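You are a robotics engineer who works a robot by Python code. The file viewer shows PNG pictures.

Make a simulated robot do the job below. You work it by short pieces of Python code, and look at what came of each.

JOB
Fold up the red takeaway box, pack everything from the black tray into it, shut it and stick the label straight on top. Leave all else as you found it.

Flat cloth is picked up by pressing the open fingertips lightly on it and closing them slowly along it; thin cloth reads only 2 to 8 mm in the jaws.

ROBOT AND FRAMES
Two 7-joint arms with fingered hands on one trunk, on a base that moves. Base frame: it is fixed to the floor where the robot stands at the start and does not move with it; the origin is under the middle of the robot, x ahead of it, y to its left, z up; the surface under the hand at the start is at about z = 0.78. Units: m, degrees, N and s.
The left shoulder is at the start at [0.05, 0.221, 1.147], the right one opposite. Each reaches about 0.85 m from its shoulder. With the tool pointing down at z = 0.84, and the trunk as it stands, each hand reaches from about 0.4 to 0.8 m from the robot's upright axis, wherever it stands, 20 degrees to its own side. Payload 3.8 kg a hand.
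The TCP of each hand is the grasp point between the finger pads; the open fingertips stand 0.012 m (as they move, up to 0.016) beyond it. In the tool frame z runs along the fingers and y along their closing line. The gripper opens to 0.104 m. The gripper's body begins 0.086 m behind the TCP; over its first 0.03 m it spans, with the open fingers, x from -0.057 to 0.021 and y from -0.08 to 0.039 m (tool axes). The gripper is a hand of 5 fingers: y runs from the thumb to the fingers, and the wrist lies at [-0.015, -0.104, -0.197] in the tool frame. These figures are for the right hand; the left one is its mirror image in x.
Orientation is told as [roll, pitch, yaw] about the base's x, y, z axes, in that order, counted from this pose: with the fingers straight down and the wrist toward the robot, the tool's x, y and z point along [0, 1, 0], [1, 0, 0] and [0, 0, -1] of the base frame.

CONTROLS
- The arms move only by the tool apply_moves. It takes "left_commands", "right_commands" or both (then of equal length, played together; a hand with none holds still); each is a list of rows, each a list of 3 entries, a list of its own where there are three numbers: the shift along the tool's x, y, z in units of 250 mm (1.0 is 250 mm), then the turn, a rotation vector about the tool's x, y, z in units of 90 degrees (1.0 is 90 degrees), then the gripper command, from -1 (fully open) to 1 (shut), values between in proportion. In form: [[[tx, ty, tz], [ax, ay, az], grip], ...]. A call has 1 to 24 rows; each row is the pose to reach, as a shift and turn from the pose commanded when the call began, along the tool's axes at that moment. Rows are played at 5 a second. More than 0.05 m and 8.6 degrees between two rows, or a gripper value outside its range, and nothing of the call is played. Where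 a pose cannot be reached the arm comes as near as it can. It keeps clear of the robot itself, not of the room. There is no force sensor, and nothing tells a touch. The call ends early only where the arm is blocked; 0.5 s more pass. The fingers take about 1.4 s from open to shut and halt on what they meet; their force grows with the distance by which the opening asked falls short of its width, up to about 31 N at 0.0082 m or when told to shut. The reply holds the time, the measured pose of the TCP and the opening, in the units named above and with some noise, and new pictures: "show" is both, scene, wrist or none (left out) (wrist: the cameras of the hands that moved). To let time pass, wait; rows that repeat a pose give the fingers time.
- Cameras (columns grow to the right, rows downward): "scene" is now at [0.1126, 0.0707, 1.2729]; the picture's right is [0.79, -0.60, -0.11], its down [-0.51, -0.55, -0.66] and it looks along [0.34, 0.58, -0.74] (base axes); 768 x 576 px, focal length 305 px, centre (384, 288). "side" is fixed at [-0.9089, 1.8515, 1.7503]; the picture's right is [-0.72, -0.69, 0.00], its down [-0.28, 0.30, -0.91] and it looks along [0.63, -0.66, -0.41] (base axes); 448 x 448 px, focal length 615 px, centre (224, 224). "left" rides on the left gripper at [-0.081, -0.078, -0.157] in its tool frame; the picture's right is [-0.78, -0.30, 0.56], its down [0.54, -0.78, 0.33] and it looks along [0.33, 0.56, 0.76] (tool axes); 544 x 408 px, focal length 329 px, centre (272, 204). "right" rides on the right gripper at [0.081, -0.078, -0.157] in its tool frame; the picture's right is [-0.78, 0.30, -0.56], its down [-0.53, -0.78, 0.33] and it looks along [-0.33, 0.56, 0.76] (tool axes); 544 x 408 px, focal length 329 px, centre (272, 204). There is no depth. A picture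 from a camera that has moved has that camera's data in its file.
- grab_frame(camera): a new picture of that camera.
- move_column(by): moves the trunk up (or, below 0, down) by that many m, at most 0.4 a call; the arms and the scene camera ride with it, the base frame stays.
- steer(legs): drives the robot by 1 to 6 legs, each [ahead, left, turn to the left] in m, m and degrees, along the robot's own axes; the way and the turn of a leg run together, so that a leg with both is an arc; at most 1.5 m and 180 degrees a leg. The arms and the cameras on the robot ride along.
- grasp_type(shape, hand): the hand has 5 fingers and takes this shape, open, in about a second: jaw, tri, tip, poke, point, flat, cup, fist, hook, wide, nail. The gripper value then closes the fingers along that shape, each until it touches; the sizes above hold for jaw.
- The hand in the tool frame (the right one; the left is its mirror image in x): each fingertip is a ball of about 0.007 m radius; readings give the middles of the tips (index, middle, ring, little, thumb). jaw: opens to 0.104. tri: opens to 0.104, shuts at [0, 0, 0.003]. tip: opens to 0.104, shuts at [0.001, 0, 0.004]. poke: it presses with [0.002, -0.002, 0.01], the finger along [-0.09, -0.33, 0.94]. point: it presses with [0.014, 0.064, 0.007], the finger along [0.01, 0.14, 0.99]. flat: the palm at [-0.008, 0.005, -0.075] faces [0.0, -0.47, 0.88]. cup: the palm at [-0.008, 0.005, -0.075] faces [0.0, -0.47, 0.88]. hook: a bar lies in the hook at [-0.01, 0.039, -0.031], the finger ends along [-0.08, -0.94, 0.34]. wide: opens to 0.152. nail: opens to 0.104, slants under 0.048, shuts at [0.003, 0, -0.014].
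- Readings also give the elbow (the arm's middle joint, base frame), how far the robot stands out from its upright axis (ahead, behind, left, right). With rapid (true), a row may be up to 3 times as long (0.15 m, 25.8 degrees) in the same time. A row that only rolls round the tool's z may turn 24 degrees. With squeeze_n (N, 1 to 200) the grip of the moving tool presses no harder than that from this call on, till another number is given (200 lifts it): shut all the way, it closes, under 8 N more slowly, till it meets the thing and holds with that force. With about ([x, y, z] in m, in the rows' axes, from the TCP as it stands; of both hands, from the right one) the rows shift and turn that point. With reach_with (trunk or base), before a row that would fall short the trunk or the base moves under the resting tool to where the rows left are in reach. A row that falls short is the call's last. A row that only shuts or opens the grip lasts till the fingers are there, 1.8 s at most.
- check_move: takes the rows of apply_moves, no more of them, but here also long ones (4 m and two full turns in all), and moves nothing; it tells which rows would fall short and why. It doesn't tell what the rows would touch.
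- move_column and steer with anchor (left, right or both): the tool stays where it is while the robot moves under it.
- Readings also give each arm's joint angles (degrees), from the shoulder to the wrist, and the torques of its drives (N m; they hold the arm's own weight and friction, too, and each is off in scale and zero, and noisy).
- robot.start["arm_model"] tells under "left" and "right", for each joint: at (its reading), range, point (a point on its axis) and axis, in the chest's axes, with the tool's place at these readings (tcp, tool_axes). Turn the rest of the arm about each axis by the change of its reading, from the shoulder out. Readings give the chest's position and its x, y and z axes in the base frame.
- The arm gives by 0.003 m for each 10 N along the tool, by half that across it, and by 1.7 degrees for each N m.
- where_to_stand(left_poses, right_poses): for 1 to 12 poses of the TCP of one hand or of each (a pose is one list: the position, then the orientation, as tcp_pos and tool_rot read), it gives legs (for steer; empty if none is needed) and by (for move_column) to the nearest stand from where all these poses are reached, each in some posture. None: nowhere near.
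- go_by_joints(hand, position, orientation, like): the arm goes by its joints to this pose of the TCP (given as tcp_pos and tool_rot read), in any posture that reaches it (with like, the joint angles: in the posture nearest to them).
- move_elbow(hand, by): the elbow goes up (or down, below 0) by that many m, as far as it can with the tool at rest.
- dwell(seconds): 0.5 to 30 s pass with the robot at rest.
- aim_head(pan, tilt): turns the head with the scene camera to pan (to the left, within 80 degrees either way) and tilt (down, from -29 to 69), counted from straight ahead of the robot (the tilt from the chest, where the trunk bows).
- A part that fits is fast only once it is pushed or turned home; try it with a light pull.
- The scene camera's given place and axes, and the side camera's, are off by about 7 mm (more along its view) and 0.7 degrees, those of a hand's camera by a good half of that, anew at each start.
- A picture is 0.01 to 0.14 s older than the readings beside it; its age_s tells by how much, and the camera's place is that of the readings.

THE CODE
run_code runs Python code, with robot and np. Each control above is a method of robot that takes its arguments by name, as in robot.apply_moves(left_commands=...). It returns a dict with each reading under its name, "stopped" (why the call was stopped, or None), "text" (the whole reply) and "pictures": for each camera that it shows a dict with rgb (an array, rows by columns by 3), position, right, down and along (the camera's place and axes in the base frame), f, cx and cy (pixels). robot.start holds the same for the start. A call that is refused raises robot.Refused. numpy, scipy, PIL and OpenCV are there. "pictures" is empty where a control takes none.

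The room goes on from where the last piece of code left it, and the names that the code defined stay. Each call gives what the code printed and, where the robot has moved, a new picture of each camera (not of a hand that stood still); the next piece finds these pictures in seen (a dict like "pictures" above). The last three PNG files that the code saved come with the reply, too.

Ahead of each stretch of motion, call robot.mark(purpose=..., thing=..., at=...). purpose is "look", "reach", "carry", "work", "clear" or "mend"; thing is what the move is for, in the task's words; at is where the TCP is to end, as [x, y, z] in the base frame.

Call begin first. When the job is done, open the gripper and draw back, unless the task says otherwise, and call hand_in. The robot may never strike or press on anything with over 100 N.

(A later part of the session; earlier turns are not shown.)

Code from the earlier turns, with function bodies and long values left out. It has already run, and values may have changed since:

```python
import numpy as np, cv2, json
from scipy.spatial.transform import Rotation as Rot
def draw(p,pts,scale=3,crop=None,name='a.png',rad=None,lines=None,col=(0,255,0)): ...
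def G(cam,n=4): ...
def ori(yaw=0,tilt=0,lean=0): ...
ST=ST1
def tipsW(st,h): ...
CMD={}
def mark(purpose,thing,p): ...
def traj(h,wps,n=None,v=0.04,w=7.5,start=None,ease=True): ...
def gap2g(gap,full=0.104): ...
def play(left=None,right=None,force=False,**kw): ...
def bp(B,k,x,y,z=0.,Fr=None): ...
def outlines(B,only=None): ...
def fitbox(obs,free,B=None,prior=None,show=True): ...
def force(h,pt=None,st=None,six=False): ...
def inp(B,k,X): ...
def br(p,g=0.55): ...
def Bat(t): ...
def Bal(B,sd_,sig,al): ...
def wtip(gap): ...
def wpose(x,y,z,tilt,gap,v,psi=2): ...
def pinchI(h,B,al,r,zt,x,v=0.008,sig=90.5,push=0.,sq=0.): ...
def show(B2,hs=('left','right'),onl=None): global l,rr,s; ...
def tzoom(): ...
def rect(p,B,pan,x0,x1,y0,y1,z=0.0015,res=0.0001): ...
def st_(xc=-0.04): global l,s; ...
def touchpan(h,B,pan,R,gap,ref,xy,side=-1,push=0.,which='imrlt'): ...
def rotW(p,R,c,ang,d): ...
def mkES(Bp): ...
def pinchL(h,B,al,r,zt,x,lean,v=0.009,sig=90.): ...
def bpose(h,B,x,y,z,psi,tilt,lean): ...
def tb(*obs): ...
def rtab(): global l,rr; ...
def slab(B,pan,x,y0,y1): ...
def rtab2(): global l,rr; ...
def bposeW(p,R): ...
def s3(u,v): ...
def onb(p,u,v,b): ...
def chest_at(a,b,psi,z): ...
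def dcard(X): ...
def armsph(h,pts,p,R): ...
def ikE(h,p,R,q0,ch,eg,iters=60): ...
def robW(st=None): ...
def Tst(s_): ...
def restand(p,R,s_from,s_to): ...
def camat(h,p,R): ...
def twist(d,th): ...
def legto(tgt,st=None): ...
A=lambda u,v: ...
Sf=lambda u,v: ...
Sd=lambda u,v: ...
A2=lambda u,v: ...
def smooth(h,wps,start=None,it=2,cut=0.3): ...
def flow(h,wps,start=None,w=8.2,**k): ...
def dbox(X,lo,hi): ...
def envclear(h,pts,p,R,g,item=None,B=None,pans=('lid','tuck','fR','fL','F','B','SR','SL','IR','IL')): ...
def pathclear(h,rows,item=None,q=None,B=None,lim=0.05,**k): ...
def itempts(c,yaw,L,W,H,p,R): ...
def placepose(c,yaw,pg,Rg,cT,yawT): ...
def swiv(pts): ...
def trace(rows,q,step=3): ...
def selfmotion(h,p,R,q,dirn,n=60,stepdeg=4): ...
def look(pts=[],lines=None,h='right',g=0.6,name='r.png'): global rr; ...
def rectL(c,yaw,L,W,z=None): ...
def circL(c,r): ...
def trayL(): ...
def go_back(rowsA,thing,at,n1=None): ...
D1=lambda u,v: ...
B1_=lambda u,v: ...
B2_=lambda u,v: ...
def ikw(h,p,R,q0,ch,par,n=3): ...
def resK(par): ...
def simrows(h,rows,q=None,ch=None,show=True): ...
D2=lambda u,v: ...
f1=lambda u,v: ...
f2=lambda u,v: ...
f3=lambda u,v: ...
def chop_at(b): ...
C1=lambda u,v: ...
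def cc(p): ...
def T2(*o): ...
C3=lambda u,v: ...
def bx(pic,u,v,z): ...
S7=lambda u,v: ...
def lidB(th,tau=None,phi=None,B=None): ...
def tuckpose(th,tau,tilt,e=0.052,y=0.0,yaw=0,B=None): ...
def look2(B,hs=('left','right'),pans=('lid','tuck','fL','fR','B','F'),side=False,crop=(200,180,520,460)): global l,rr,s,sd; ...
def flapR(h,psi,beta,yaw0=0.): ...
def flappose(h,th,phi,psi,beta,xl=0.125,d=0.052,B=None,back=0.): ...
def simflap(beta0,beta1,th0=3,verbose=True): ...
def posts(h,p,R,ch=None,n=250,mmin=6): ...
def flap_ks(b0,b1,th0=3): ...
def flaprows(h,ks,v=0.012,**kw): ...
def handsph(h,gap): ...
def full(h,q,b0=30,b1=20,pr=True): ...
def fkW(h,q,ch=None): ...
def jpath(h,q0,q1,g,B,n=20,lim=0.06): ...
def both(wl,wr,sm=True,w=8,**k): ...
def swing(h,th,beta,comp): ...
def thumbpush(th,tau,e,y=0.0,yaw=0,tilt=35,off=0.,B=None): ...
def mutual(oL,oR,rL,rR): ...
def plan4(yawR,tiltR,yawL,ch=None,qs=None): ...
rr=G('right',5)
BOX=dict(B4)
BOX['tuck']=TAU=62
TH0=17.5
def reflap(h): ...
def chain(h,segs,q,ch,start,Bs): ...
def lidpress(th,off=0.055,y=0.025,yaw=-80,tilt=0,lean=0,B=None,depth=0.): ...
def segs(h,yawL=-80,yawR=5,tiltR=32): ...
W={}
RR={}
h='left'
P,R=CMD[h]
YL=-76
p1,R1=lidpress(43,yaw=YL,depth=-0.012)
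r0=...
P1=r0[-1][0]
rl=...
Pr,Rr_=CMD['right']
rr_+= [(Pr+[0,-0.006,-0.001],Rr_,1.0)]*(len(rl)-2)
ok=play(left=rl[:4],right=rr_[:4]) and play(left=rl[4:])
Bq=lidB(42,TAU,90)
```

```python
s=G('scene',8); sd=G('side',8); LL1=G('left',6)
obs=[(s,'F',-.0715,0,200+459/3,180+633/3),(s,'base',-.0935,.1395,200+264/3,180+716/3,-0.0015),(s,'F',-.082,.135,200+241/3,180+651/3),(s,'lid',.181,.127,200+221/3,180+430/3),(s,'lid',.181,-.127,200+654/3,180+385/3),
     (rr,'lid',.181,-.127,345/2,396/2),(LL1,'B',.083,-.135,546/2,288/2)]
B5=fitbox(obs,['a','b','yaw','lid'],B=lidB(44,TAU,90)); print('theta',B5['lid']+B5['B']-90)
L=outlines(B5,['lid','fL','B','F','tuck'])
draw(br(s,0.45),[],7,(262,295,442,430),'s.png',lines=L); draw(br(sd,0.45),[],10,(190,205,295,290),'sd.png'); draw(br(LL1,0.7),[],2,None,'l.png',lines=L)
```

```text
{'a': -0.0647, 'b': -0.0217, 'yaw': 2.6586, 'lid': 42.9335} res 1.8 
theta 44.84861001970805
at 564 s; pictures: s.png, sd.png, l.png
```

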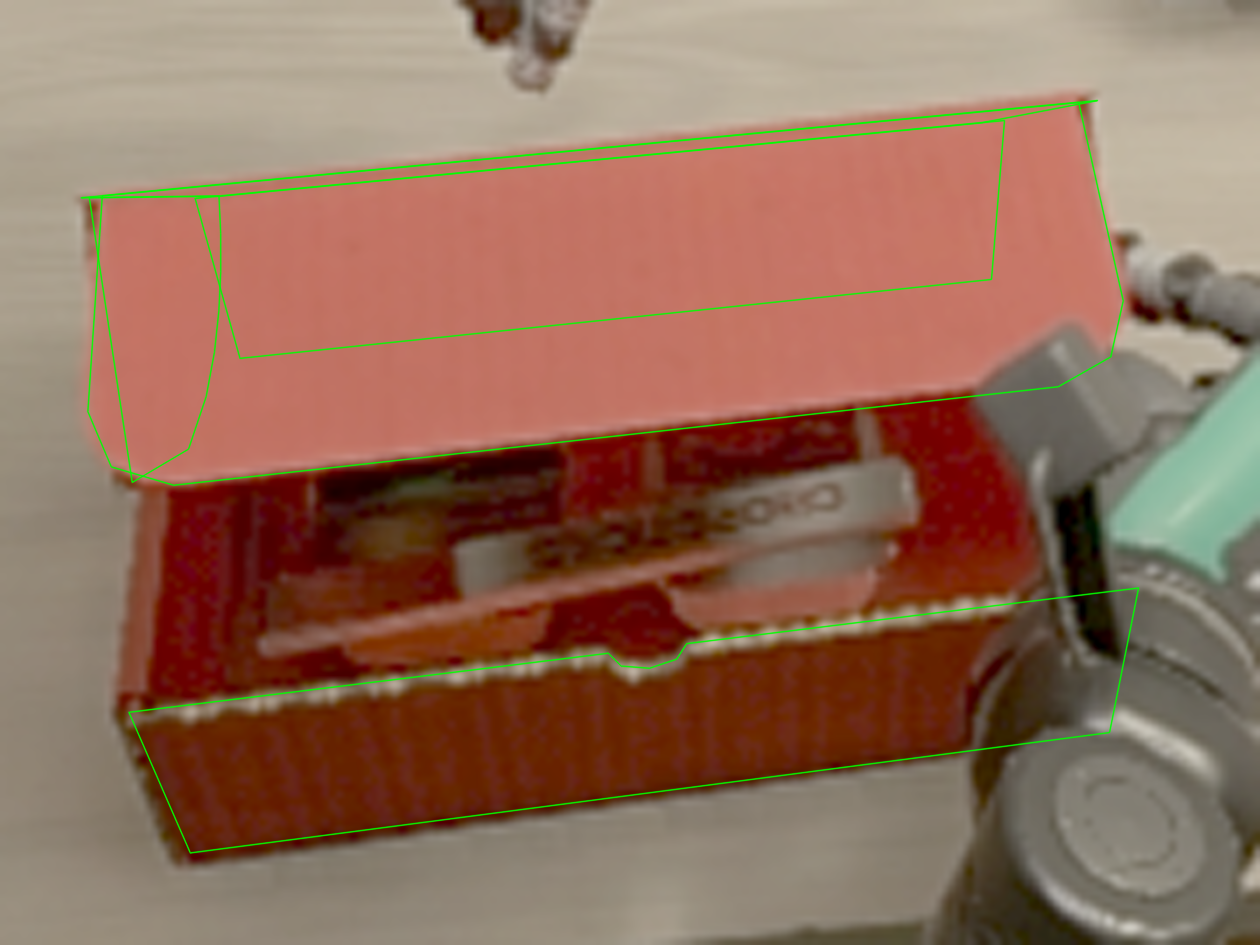

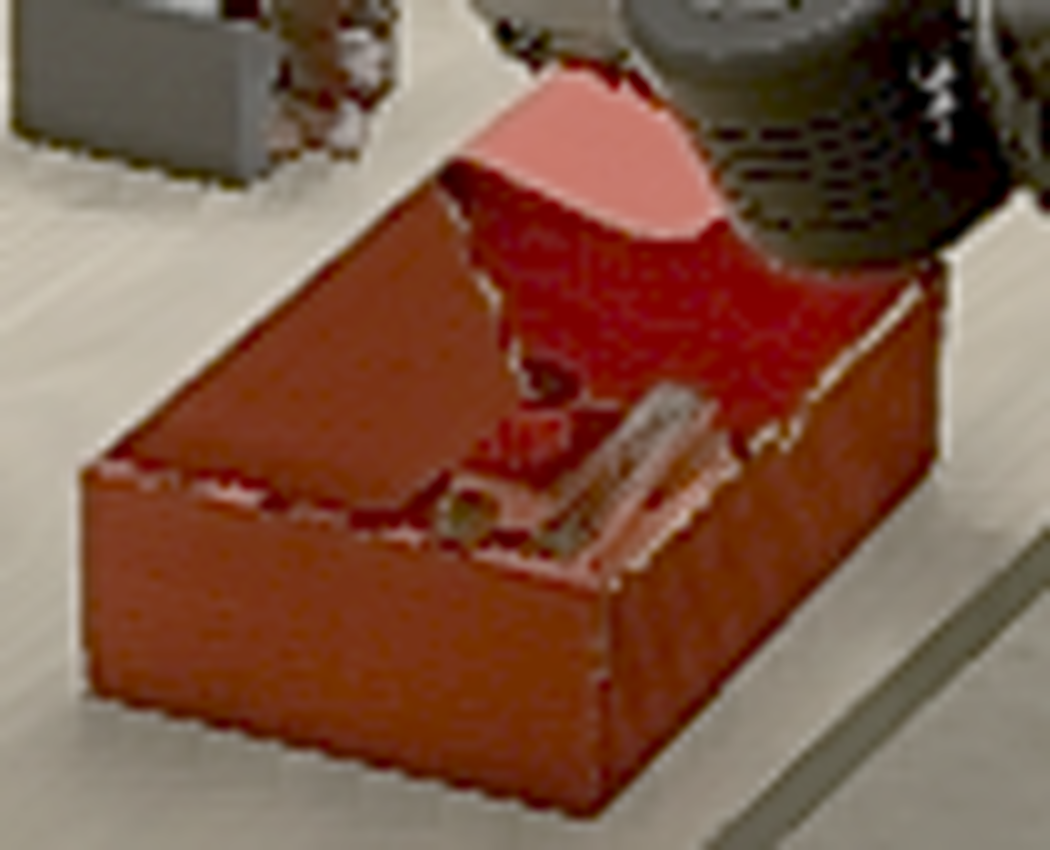

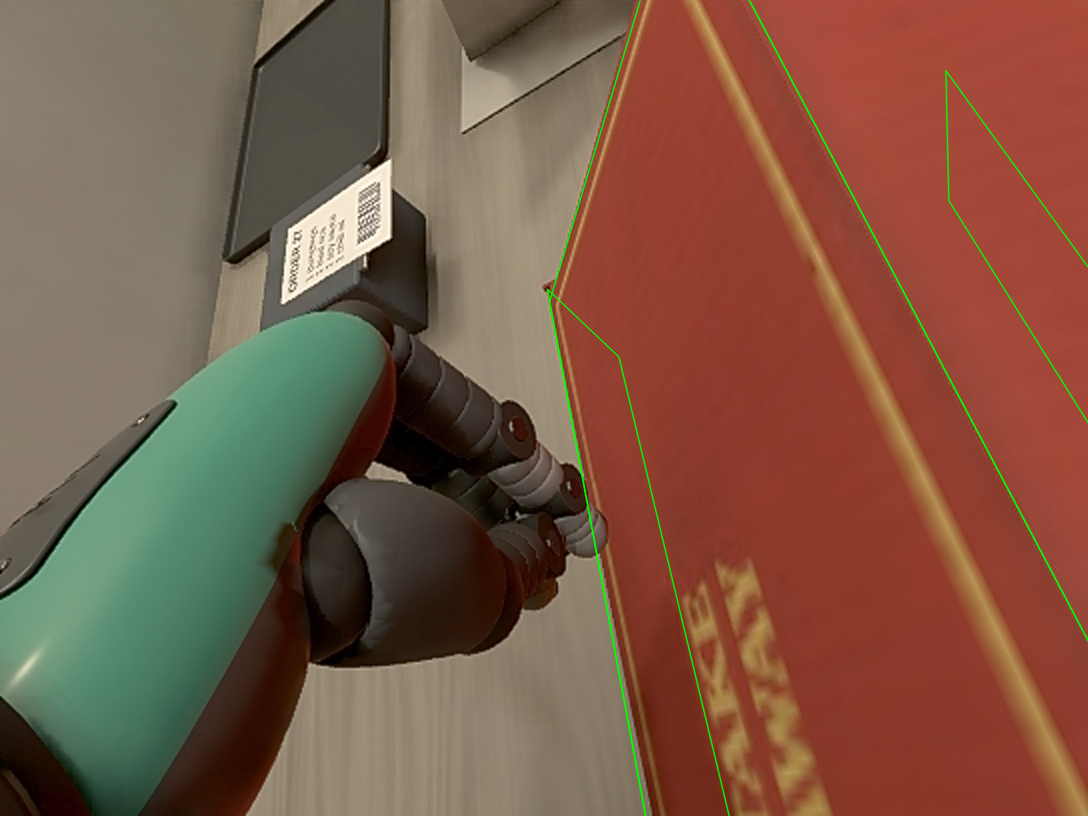

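```python
BOX=dict(B5); BOX['tuck']=TAU; YL=-78
GL=gap2g(0.004)
def lidpress(th,off=0.055,y=0.02,yaw=None,tilt=0,lean=0,B=None,depth=0.):
    Bq=lidB(th,None,None,B); R=ori(Bq['yaw']+(YL if yaw is None else yaw),tilt,lean); r=off/np.sin(np.radians(th))
    return bp(Bq,'lid',r,y,-0.0085+depth)-R@[-0.008,0.008,0.004],R
p1,R1=lidpress(45,off=0.058,depth=0.0025)
mark('work','lid of the red takeaway box',p1)
rows=traj('left',[lidpress(45,off=0.058,depth=-0.005)+(GL,0.008),(p1,R1,GL,0.003)])
pathclear('left',rows,B=lidB(45,TAU,90),lim=0.02)
print(play(left=rows))
Bq=lidB(45.5,TAU,90); look2(Bq,pans=('lid','tuck','fL','B','F'))
print(np.array([inp(Bq,'lid',t) for t in tipsW(ST,'left')])[[0,1,4]].round(4).tolist(),ST['left_fingertips'])
```

```text
left 6 rows worst [0. 0.] margin 41 q [ 68.  22. -59.  63.  85. -69. -46.] elbow [-0.33  0.27  1.11]
   wrist 0.56..0.58 max dq 3 {'lid': (-0.001, 'i0', 5)}
True
left p [-0.0229  0.0099  0.9319] err mm [1.6 0.2 1.2] ytl [-75.6  -0.1   0.3] gap 0.0005 q [ 69.  22. -60.  63.  86. -68. -46.] tq [14.2, -0.2, 4.62, 4.08, 0.78, -0.16, 0.04]
right p [-0.0841 -0.1589  0.9131] err mm [0.7 2.9 2.2] ytl [-75.   -0.3  71.6] gap 0.0 q [ 12.  22. -44. 108. -51. -73. 156.] tq [5.17, 2.04, 3.34, 6.45, -0.65, 0.06, -0.39]
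F [array([3.3, 0.1, 2.4]), array([-2.2,  0.8,  2.8])]
[[0.0856, 0.025, -0.0087], [0.0761, 0.0369, -0.0249], [0.0803, 0.0226, -0.0178]] [[-0.0097, 0.0027, 0.0012], [0.0105, -0.0053, -0.0036], [0.0251, -0.0064, -0.0547], [0.0365, -0.0086, -0.0618], [-0.0002, 0.0071, -0.0015]]
at 565 s; pictures: scene, left, side, l.png, r.png, s.png
```

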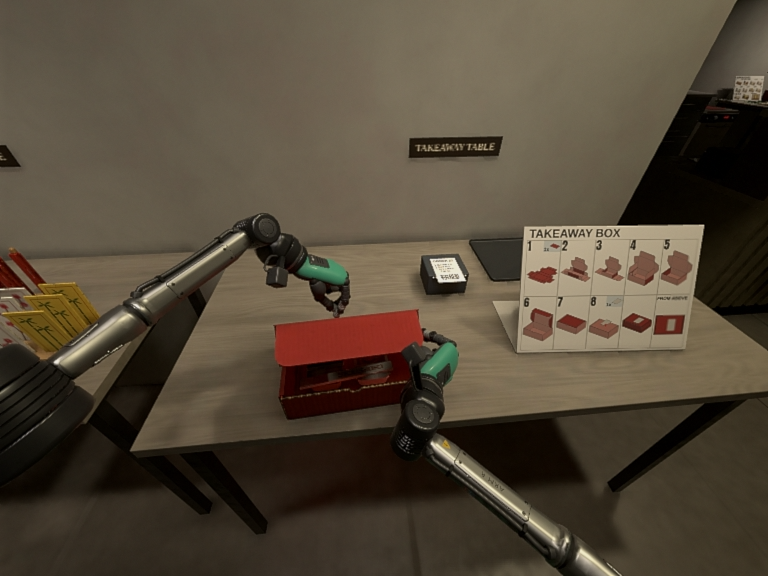

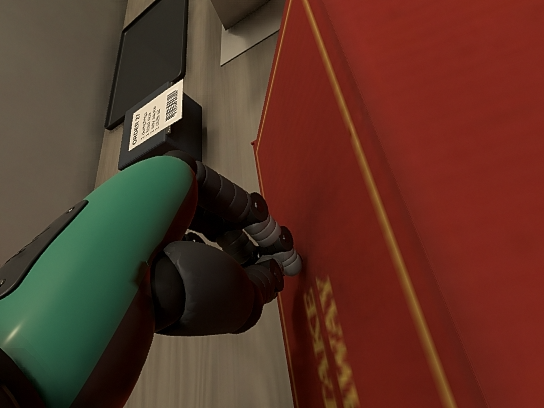

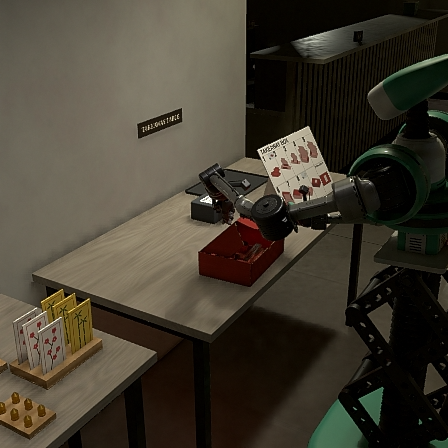

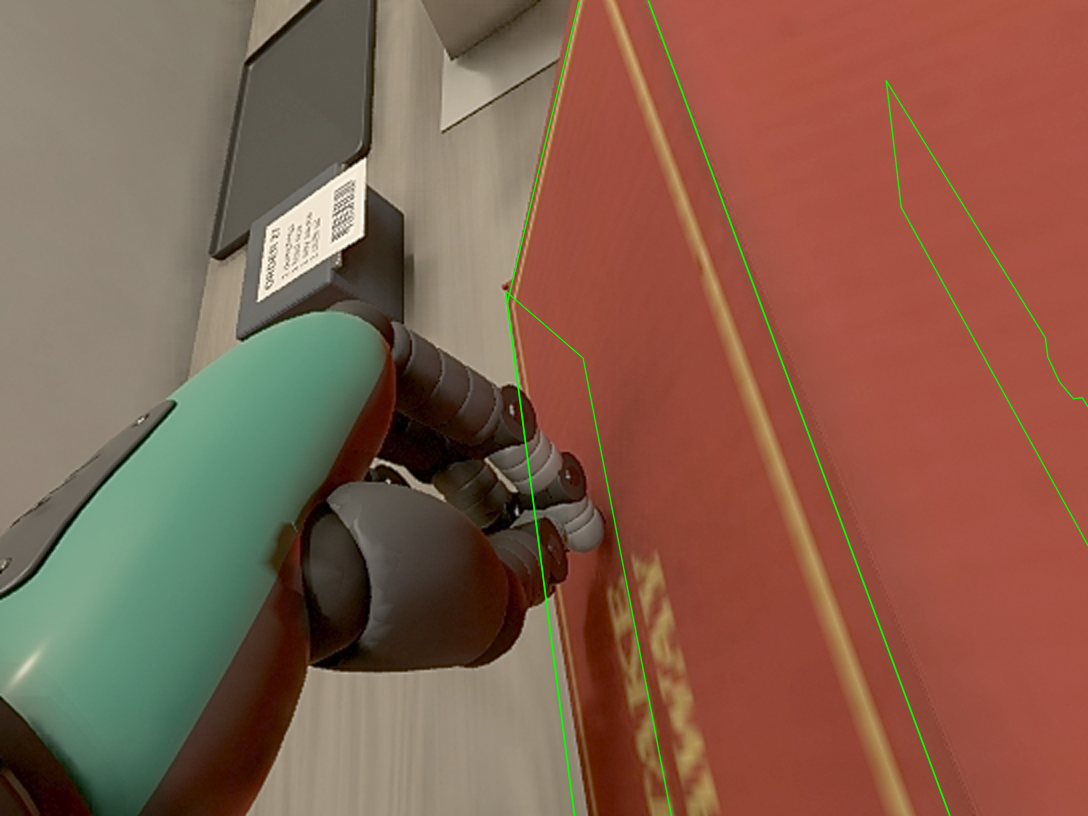

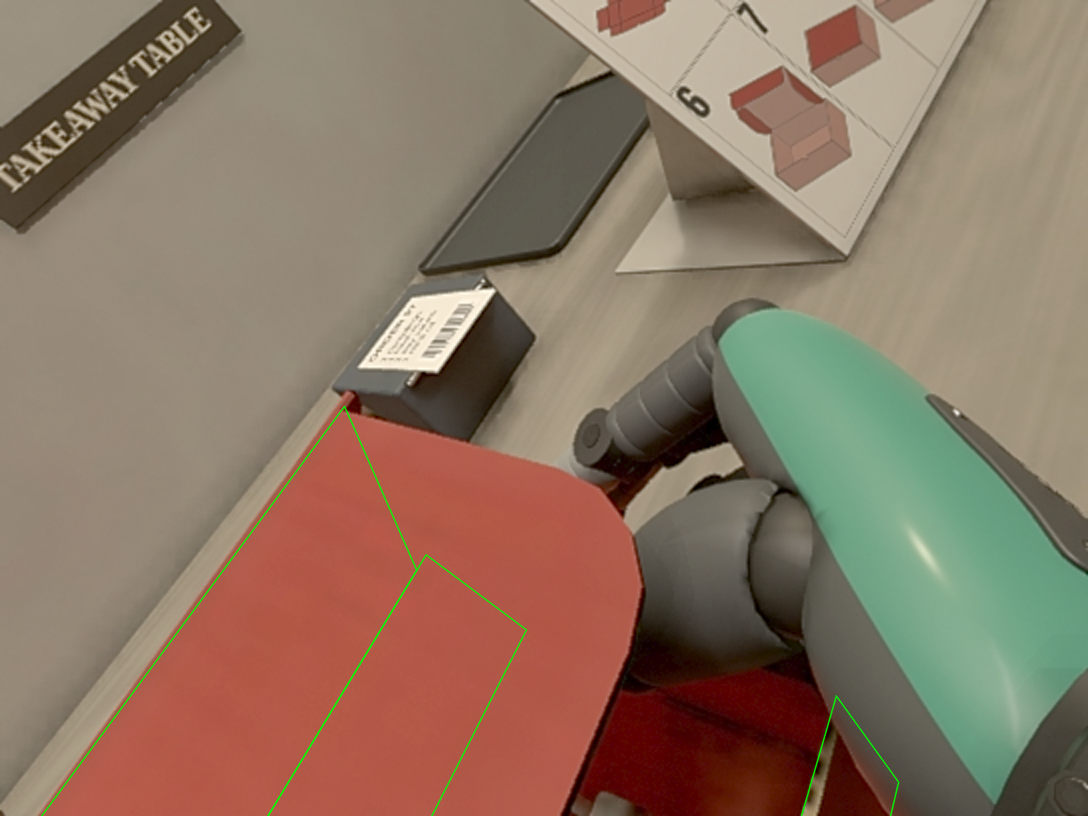

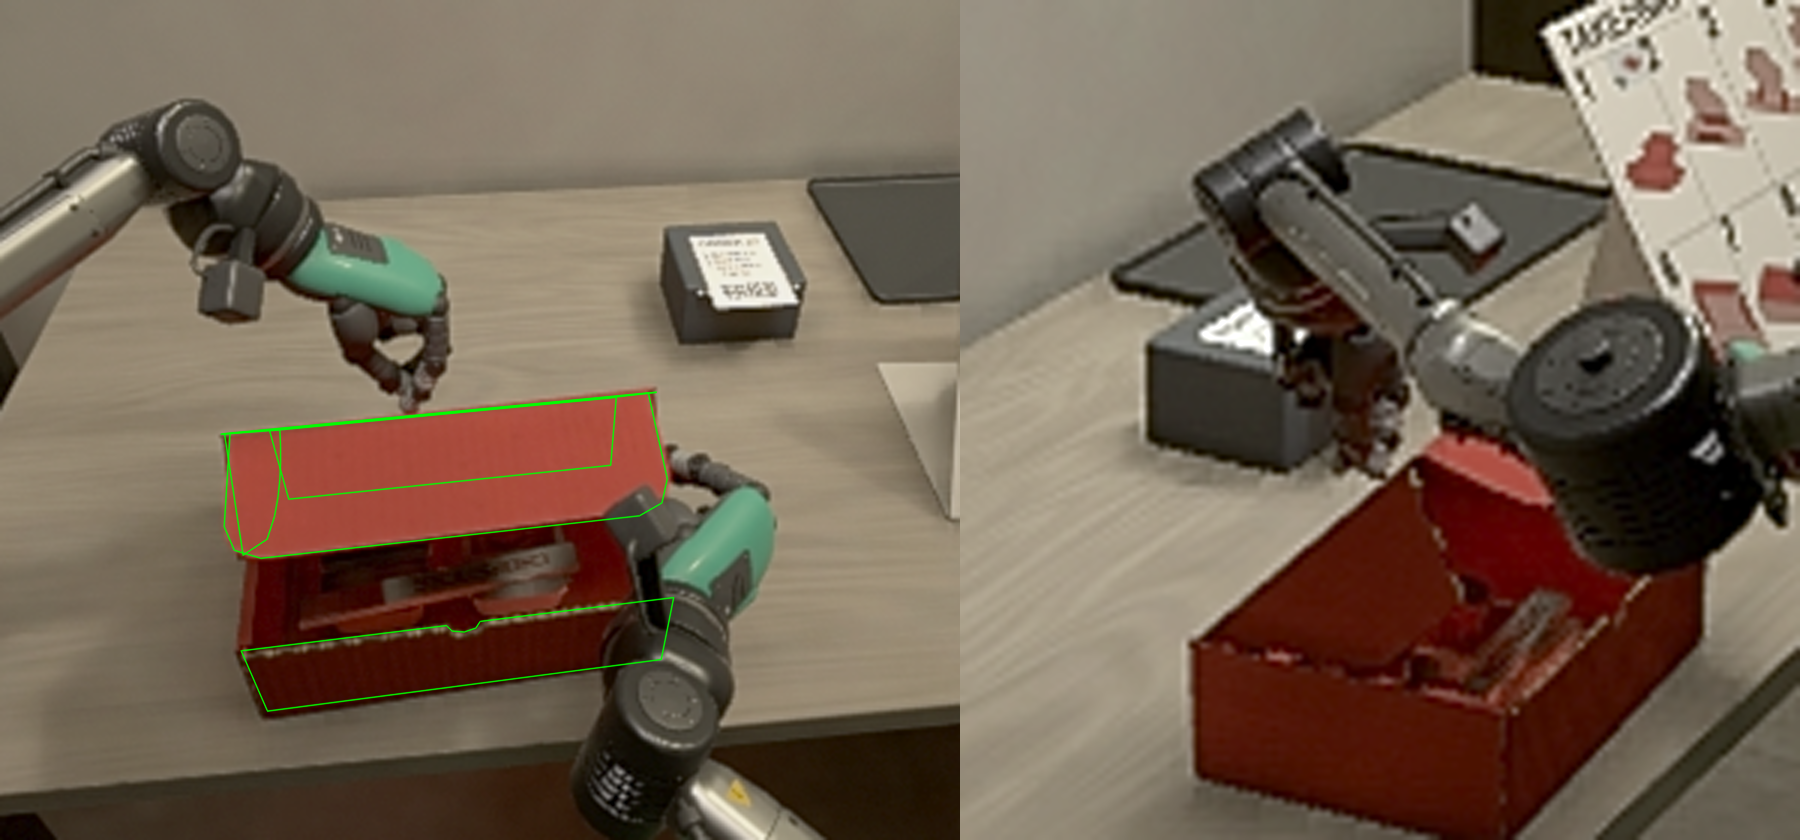

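```python
BOX['a']-=0.0012; BOX['yaw']+=0.3
h='right'; P,R=CMD[h]; YR,TR=4,32; GR=gap2g(0.088)
p1,R1=thumbpush(45,TAU,0.060,yaw=YR,tilt=TR,off=0.016)
r0=[(P+[0,0.0015,0.001],R,1.0),(P+[0,0.0025,0.002],R,1.0),(P+[-0.001,0.0025,0.002],R,gap2g(0.012)),(P+[-0.003,0.002,0.002],R,gap2g(0.024))]
P1=r0[-1][0]
rw=flow(h,[(P1+[-0.05,-0.009,0.0],R,gap2g(0.028),0.014),(P1+[-0.06,-0.062,0.035],ori(-62,4,62),gap2g(0.04),0.04),(P1+[-0.05,-0.05,0.122],ori(-35,15,38),gap2g(0.07),0.04),(p1+[0.0,-0.06,0.014],ori(-10,TR-4,12),gap2g(0.085),0.045),(p1,R1,GR,0.035)],start=r0[-1])
Pl,Rl=CMD['left']; dl=np.array([0.0013,0,-0.003])
l0=[(Pl+dl*k,Rl,GL) for k in(0.5,1,1,1)]
pathclear(h,rw,B=lidB(45.5,TAU,90),lim=0.03)
print(mutual(simrows('left',[l0[-1]]*len(rw),show=False),simrows('right',rw,show=False),[l0[-1]]*len(rw),rw))
mark('reach','lid tuck of the red takeaway box',p1)
ok=play(left=l0,right=r0)
s=G('scene',2); print(force('left'),force('right')); draw(br(s,0.6),[],4,(262,285,472,430),'s0.png',lines=outlines(lidB(45.5,TAU,90),['lid','tuck','F']))
```

```text
right 16 rows worst [0. 0.] margin 5 q [ 50.  27. -66. 124.  -8. -84.  65.] elbow [-0.39 -0.37  1.04]
   wrist 0.28..0.41 max dq 11 {'tuck': (0.013, 't3', 0), 'fR': (-0.001, 't0', 1), 'F': (0.024, 'l1', 0), 'SR': (0.022, 'l1', 0), 'IR': (0.026, 'l1', 0)}
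(np.float64(0.034), 15, (np.int64(19), np.int64(23)))
[ 2.5 -0.6  4.2] [ 0.1 -0.4 -0.1]
at 567 s; pictures: scene, right, side, s0.png
```

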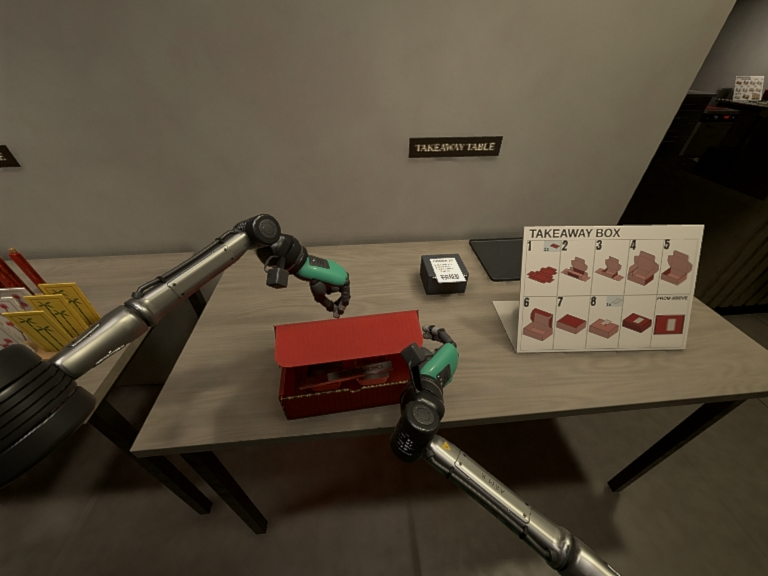

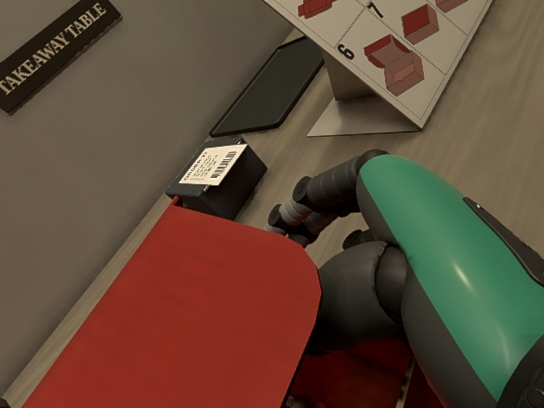

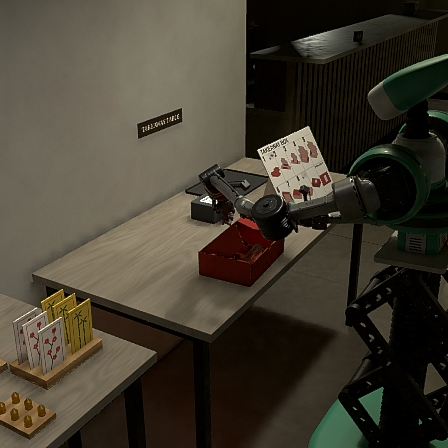

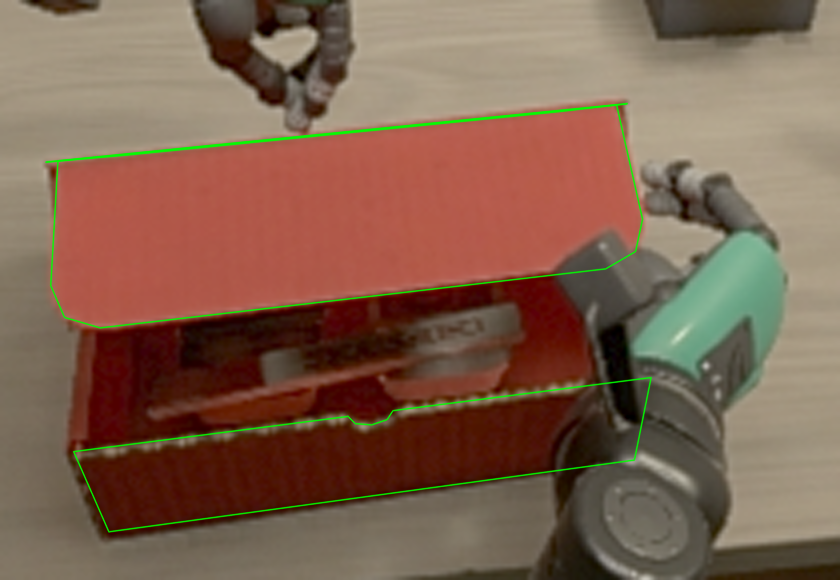

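```python
print(np.array([inp(lidB(45.5,TAU,90),'fR',t) for t in tipsW(ST,'right')])[[0,1,4]].round(4).tolist())
rw=flow(h,[(P1+[-0.058,-0.002,0.0],R,gap2g(0.028),0.016),(P1+[-0.06,-0.062,0.035],ori(-62,4,62),gap2g(0.04),0.04),(P1+[-0.045,-0.05,0.122],ori(-35,15,38),gap2g(0.07),0.04),(p1+[0.0,-0.06,0.014],ori(-10,TR-4,12),gap2g(0.085),0.045),(p1,R1,GR,0.035)])
pathclear(h,rw,B=lidB(45.5,TAU,90),lim=0.03)
print(play(right=rw))
Bq=lidB(45.5,TAU,90); look2(Bq,pans=('lid','tuck','F'))
print(np.array([inp(Bq,'tuck',t) for t in tipsW(ST,'right')])[[0,1,4]].round(4).tolist(),ST['right_fingertips'])
```

```text
[[0.1156, -0.0372, -0.0237], [0.1081, -0.0523, -0.0264], [0.1192, -0.0507, 0.0119]]
right 16 rows worst [0. 0.] margin 6 q [ 50.  27. -66. 124.  -8. -84.  65.] elbow [-0.39 -0.37  1.04]
   wrist 0.28..0.41 max dq 11 {'tuck': (0.013, 't3', 0), 'fR': (0.001, 't0', 0), 'F': (0.024, 'l1', 0), 'SR': (0.022, 'l1', 0), 'IR': (0.026, 'l1', 0)}
True
left p [-0.0225  0.0079  0.9287] err mm [ 0.7 -1.8  1. ] ytl [-75.6  -0.1   0.2] gap 0.0007 q [ 69.  22. -60.  62.  86. -68. -47.] tq [14.53, -0.42, 4.54, 3.09, 0.44, -0.02, -0.11]
right p [-0.1284 -0.022   1.0276] err mm [-1.1 -0.2  0.1] ytl [ 6.8 32.  -0.2] gap 0.0863 q [ 50.  27. -66. 124.  -8. -84.  66.] tq [9.25, 0.18, 6.46, 5.61, -0.85, 0.62, -0.11]
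F [array([ 1.7, -0.5,  3.4]), array([ 0.1, -0.8, -0.2])]
[[-0.0384, 0.0147, -0.0501], [-0.0392, -0.0022, -0.0495], [0.0608, -0.0003, -0.0255]] [[0.0088, 0.0503, 0.0042], [-0.0081, 0.0499, 0.0044], [-0.0248, -0.0077, -0.056], [-0.0366, -0.0077, -0.0618], [-0.0002, -0.0526, 0.0028]]
at 571 s; pictures: scene, right, side, l.png, r.png, s.png
```

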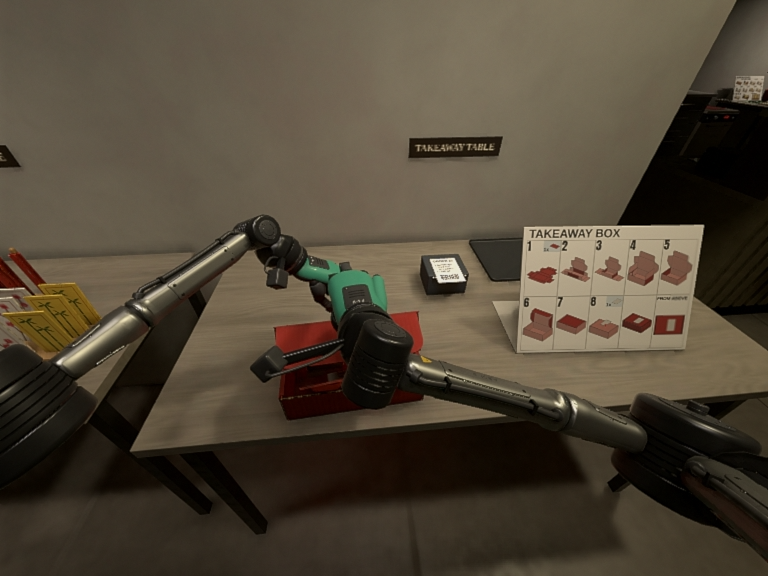

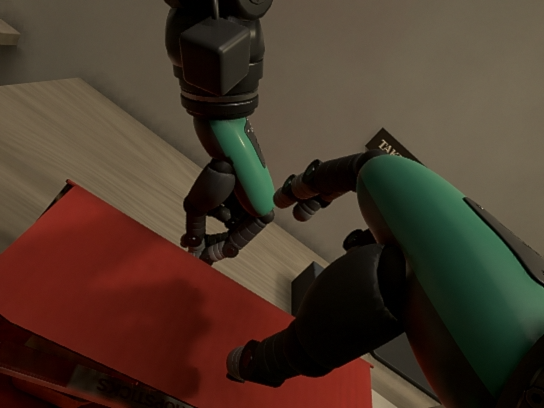

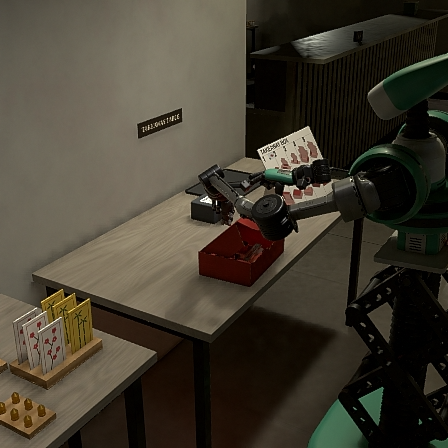

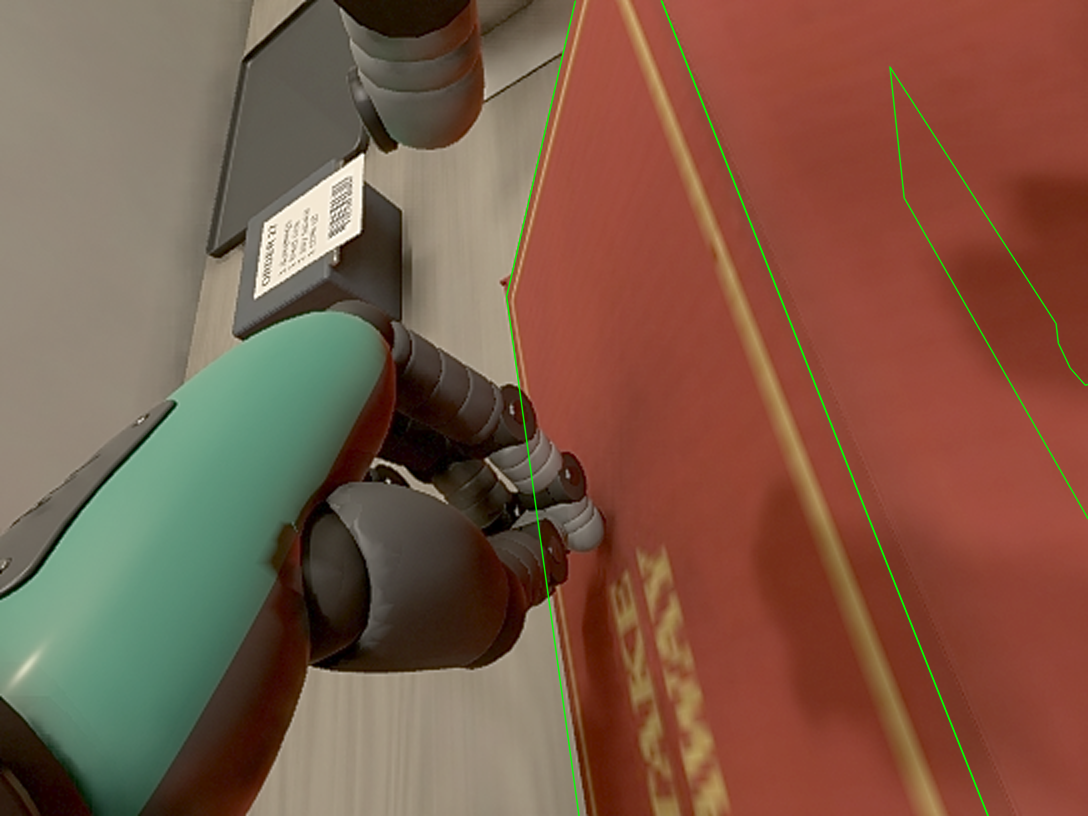

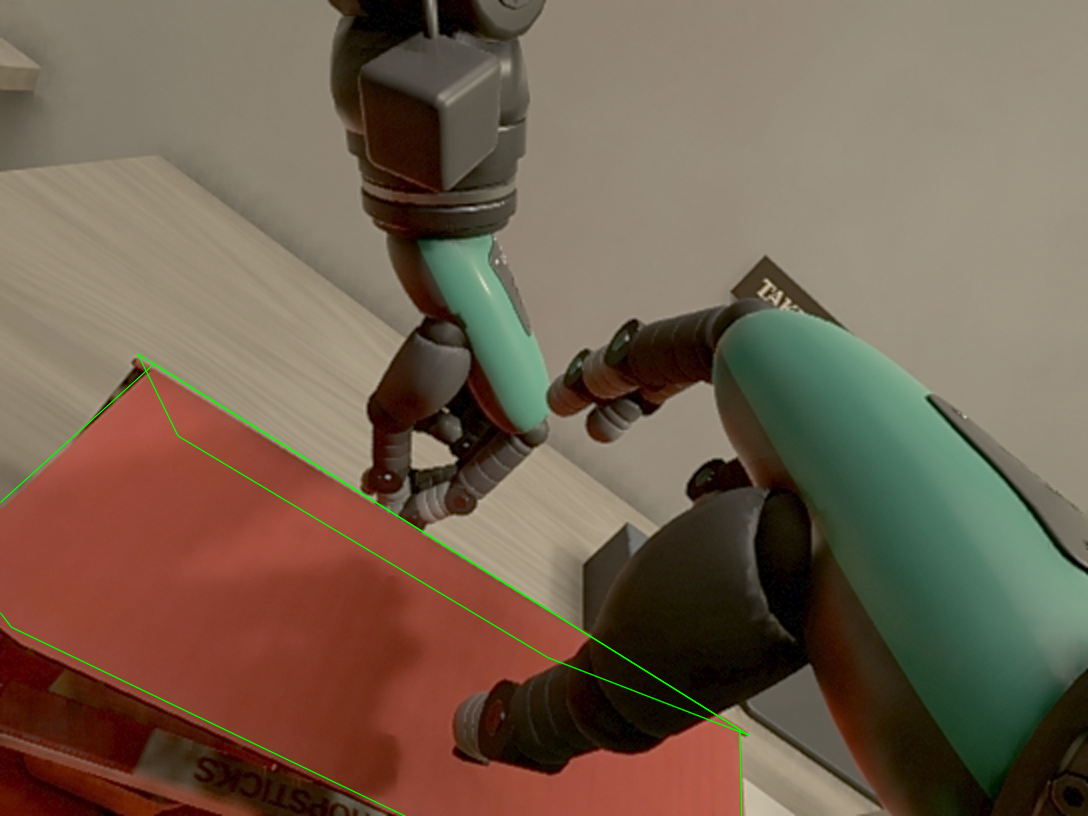

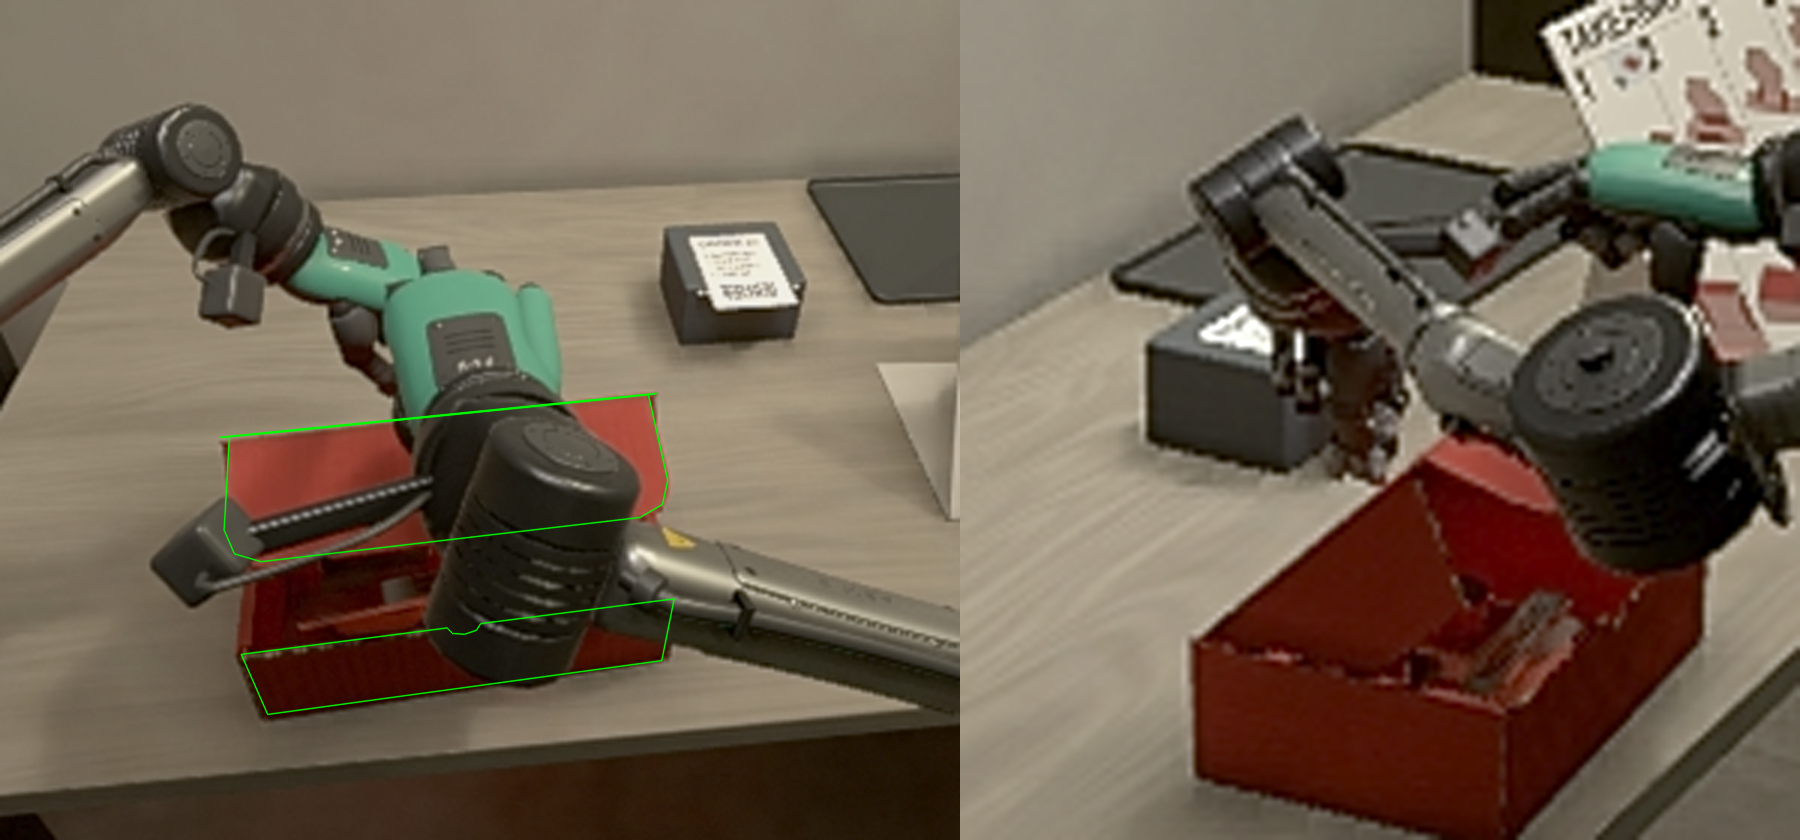

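```python
THUMB=np.array([0,-0.0522,0.0025])
ks=[(49,61,.062,0.0025),(52,76,.061,0.002),(55,92,.059,0.002),(58,109,.056,0.003)]
def pair(ks,n=3):
    L_=[];R_=[]; pl,Rl=CMD['left']; pr,Rr=CMD['right']
    for th,tau,e,dp in ks:
        a=lidpress(th,off=0.059,depth=dp); b=thumbpush(th,tau,e,yaw=YR,tilt=TR)
        L_+=traj('left',[a+(GL,1)],start=(pl,Rl,GL),n=n,ease=False); R_+=traj('right',[b+(GR,1)],start=(pr,Rr,GR),n=n,ease=False)
        pl,Rl=a; pr,Rr=b
    return L_,R_
L_,R_=pair(ks)
print(mutual(simrows('left',L_),simrows('right',R_),L_,R_))
mark('work','lid tuck of the red takeaway box',thumbpush(70,108,.05,yaw=YR,tilt=TR)[0])
print(len(L_),len(R_),play(left=L_,right=R_))
Bq=lidB(58,104,90); look2(Bq,pans=('lid','tuck','F'))
print(np.array([inp(Bq,'tuck',t) for t in tipsW(ST,'right')])[[4]].round(4).tolist(),np.array([inp(Bq,'lid',t) for t in tipsW(ST,'left')])[[0]].round(4).tolist())
```

```text
left 12 rows worst [0. 0.] margin 46 q [ 67.  23. -61.  64.  86. -66. -46.] elbow [-0.33  0.28  1.1 ]
right 12 rows worst [0. 0.] margin 20 q [ 45.  28. -72. 114. -17. -73.  73.] elbow [-0.41 -0.37  1.02]
(np.float64(0.014), 11, (np.int64(24), np.int64(26)))
12 12 True
left p [-0.0288  0.0085  0.9123] err mm [-0.6 -1.4  2.3] ytl [-75.1   0.    0.2] gap 0.0007 q [ 67.  23. -60.  63.  85. -66. -46.] tq [14.37, -0.21, 4.75, 3.25, 0.36, 0.2, -0.15]
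right p [-0.1107 -0.0218  0.9393] err mm [-1.9 -0.9  1.7] ytl [ 6.9 31.7  0.2] gap 0.0882 q [ 44.  28. -71. 114. -17. -73.  73.] tq [9.29, 0.71, 6.39, 4.98, -1.12, 0.44, -0.16]
F [array([ 0.7, -0.2,  3.5]), array([-4.3, -1.1,  1.7])]
[[0.0572, -0.0013, -0.0074]] [[0.0738, 0.0226, -0.0074]]
at 574 s; pictures: scene, right, left, side, l.png, r.png, s.png
```

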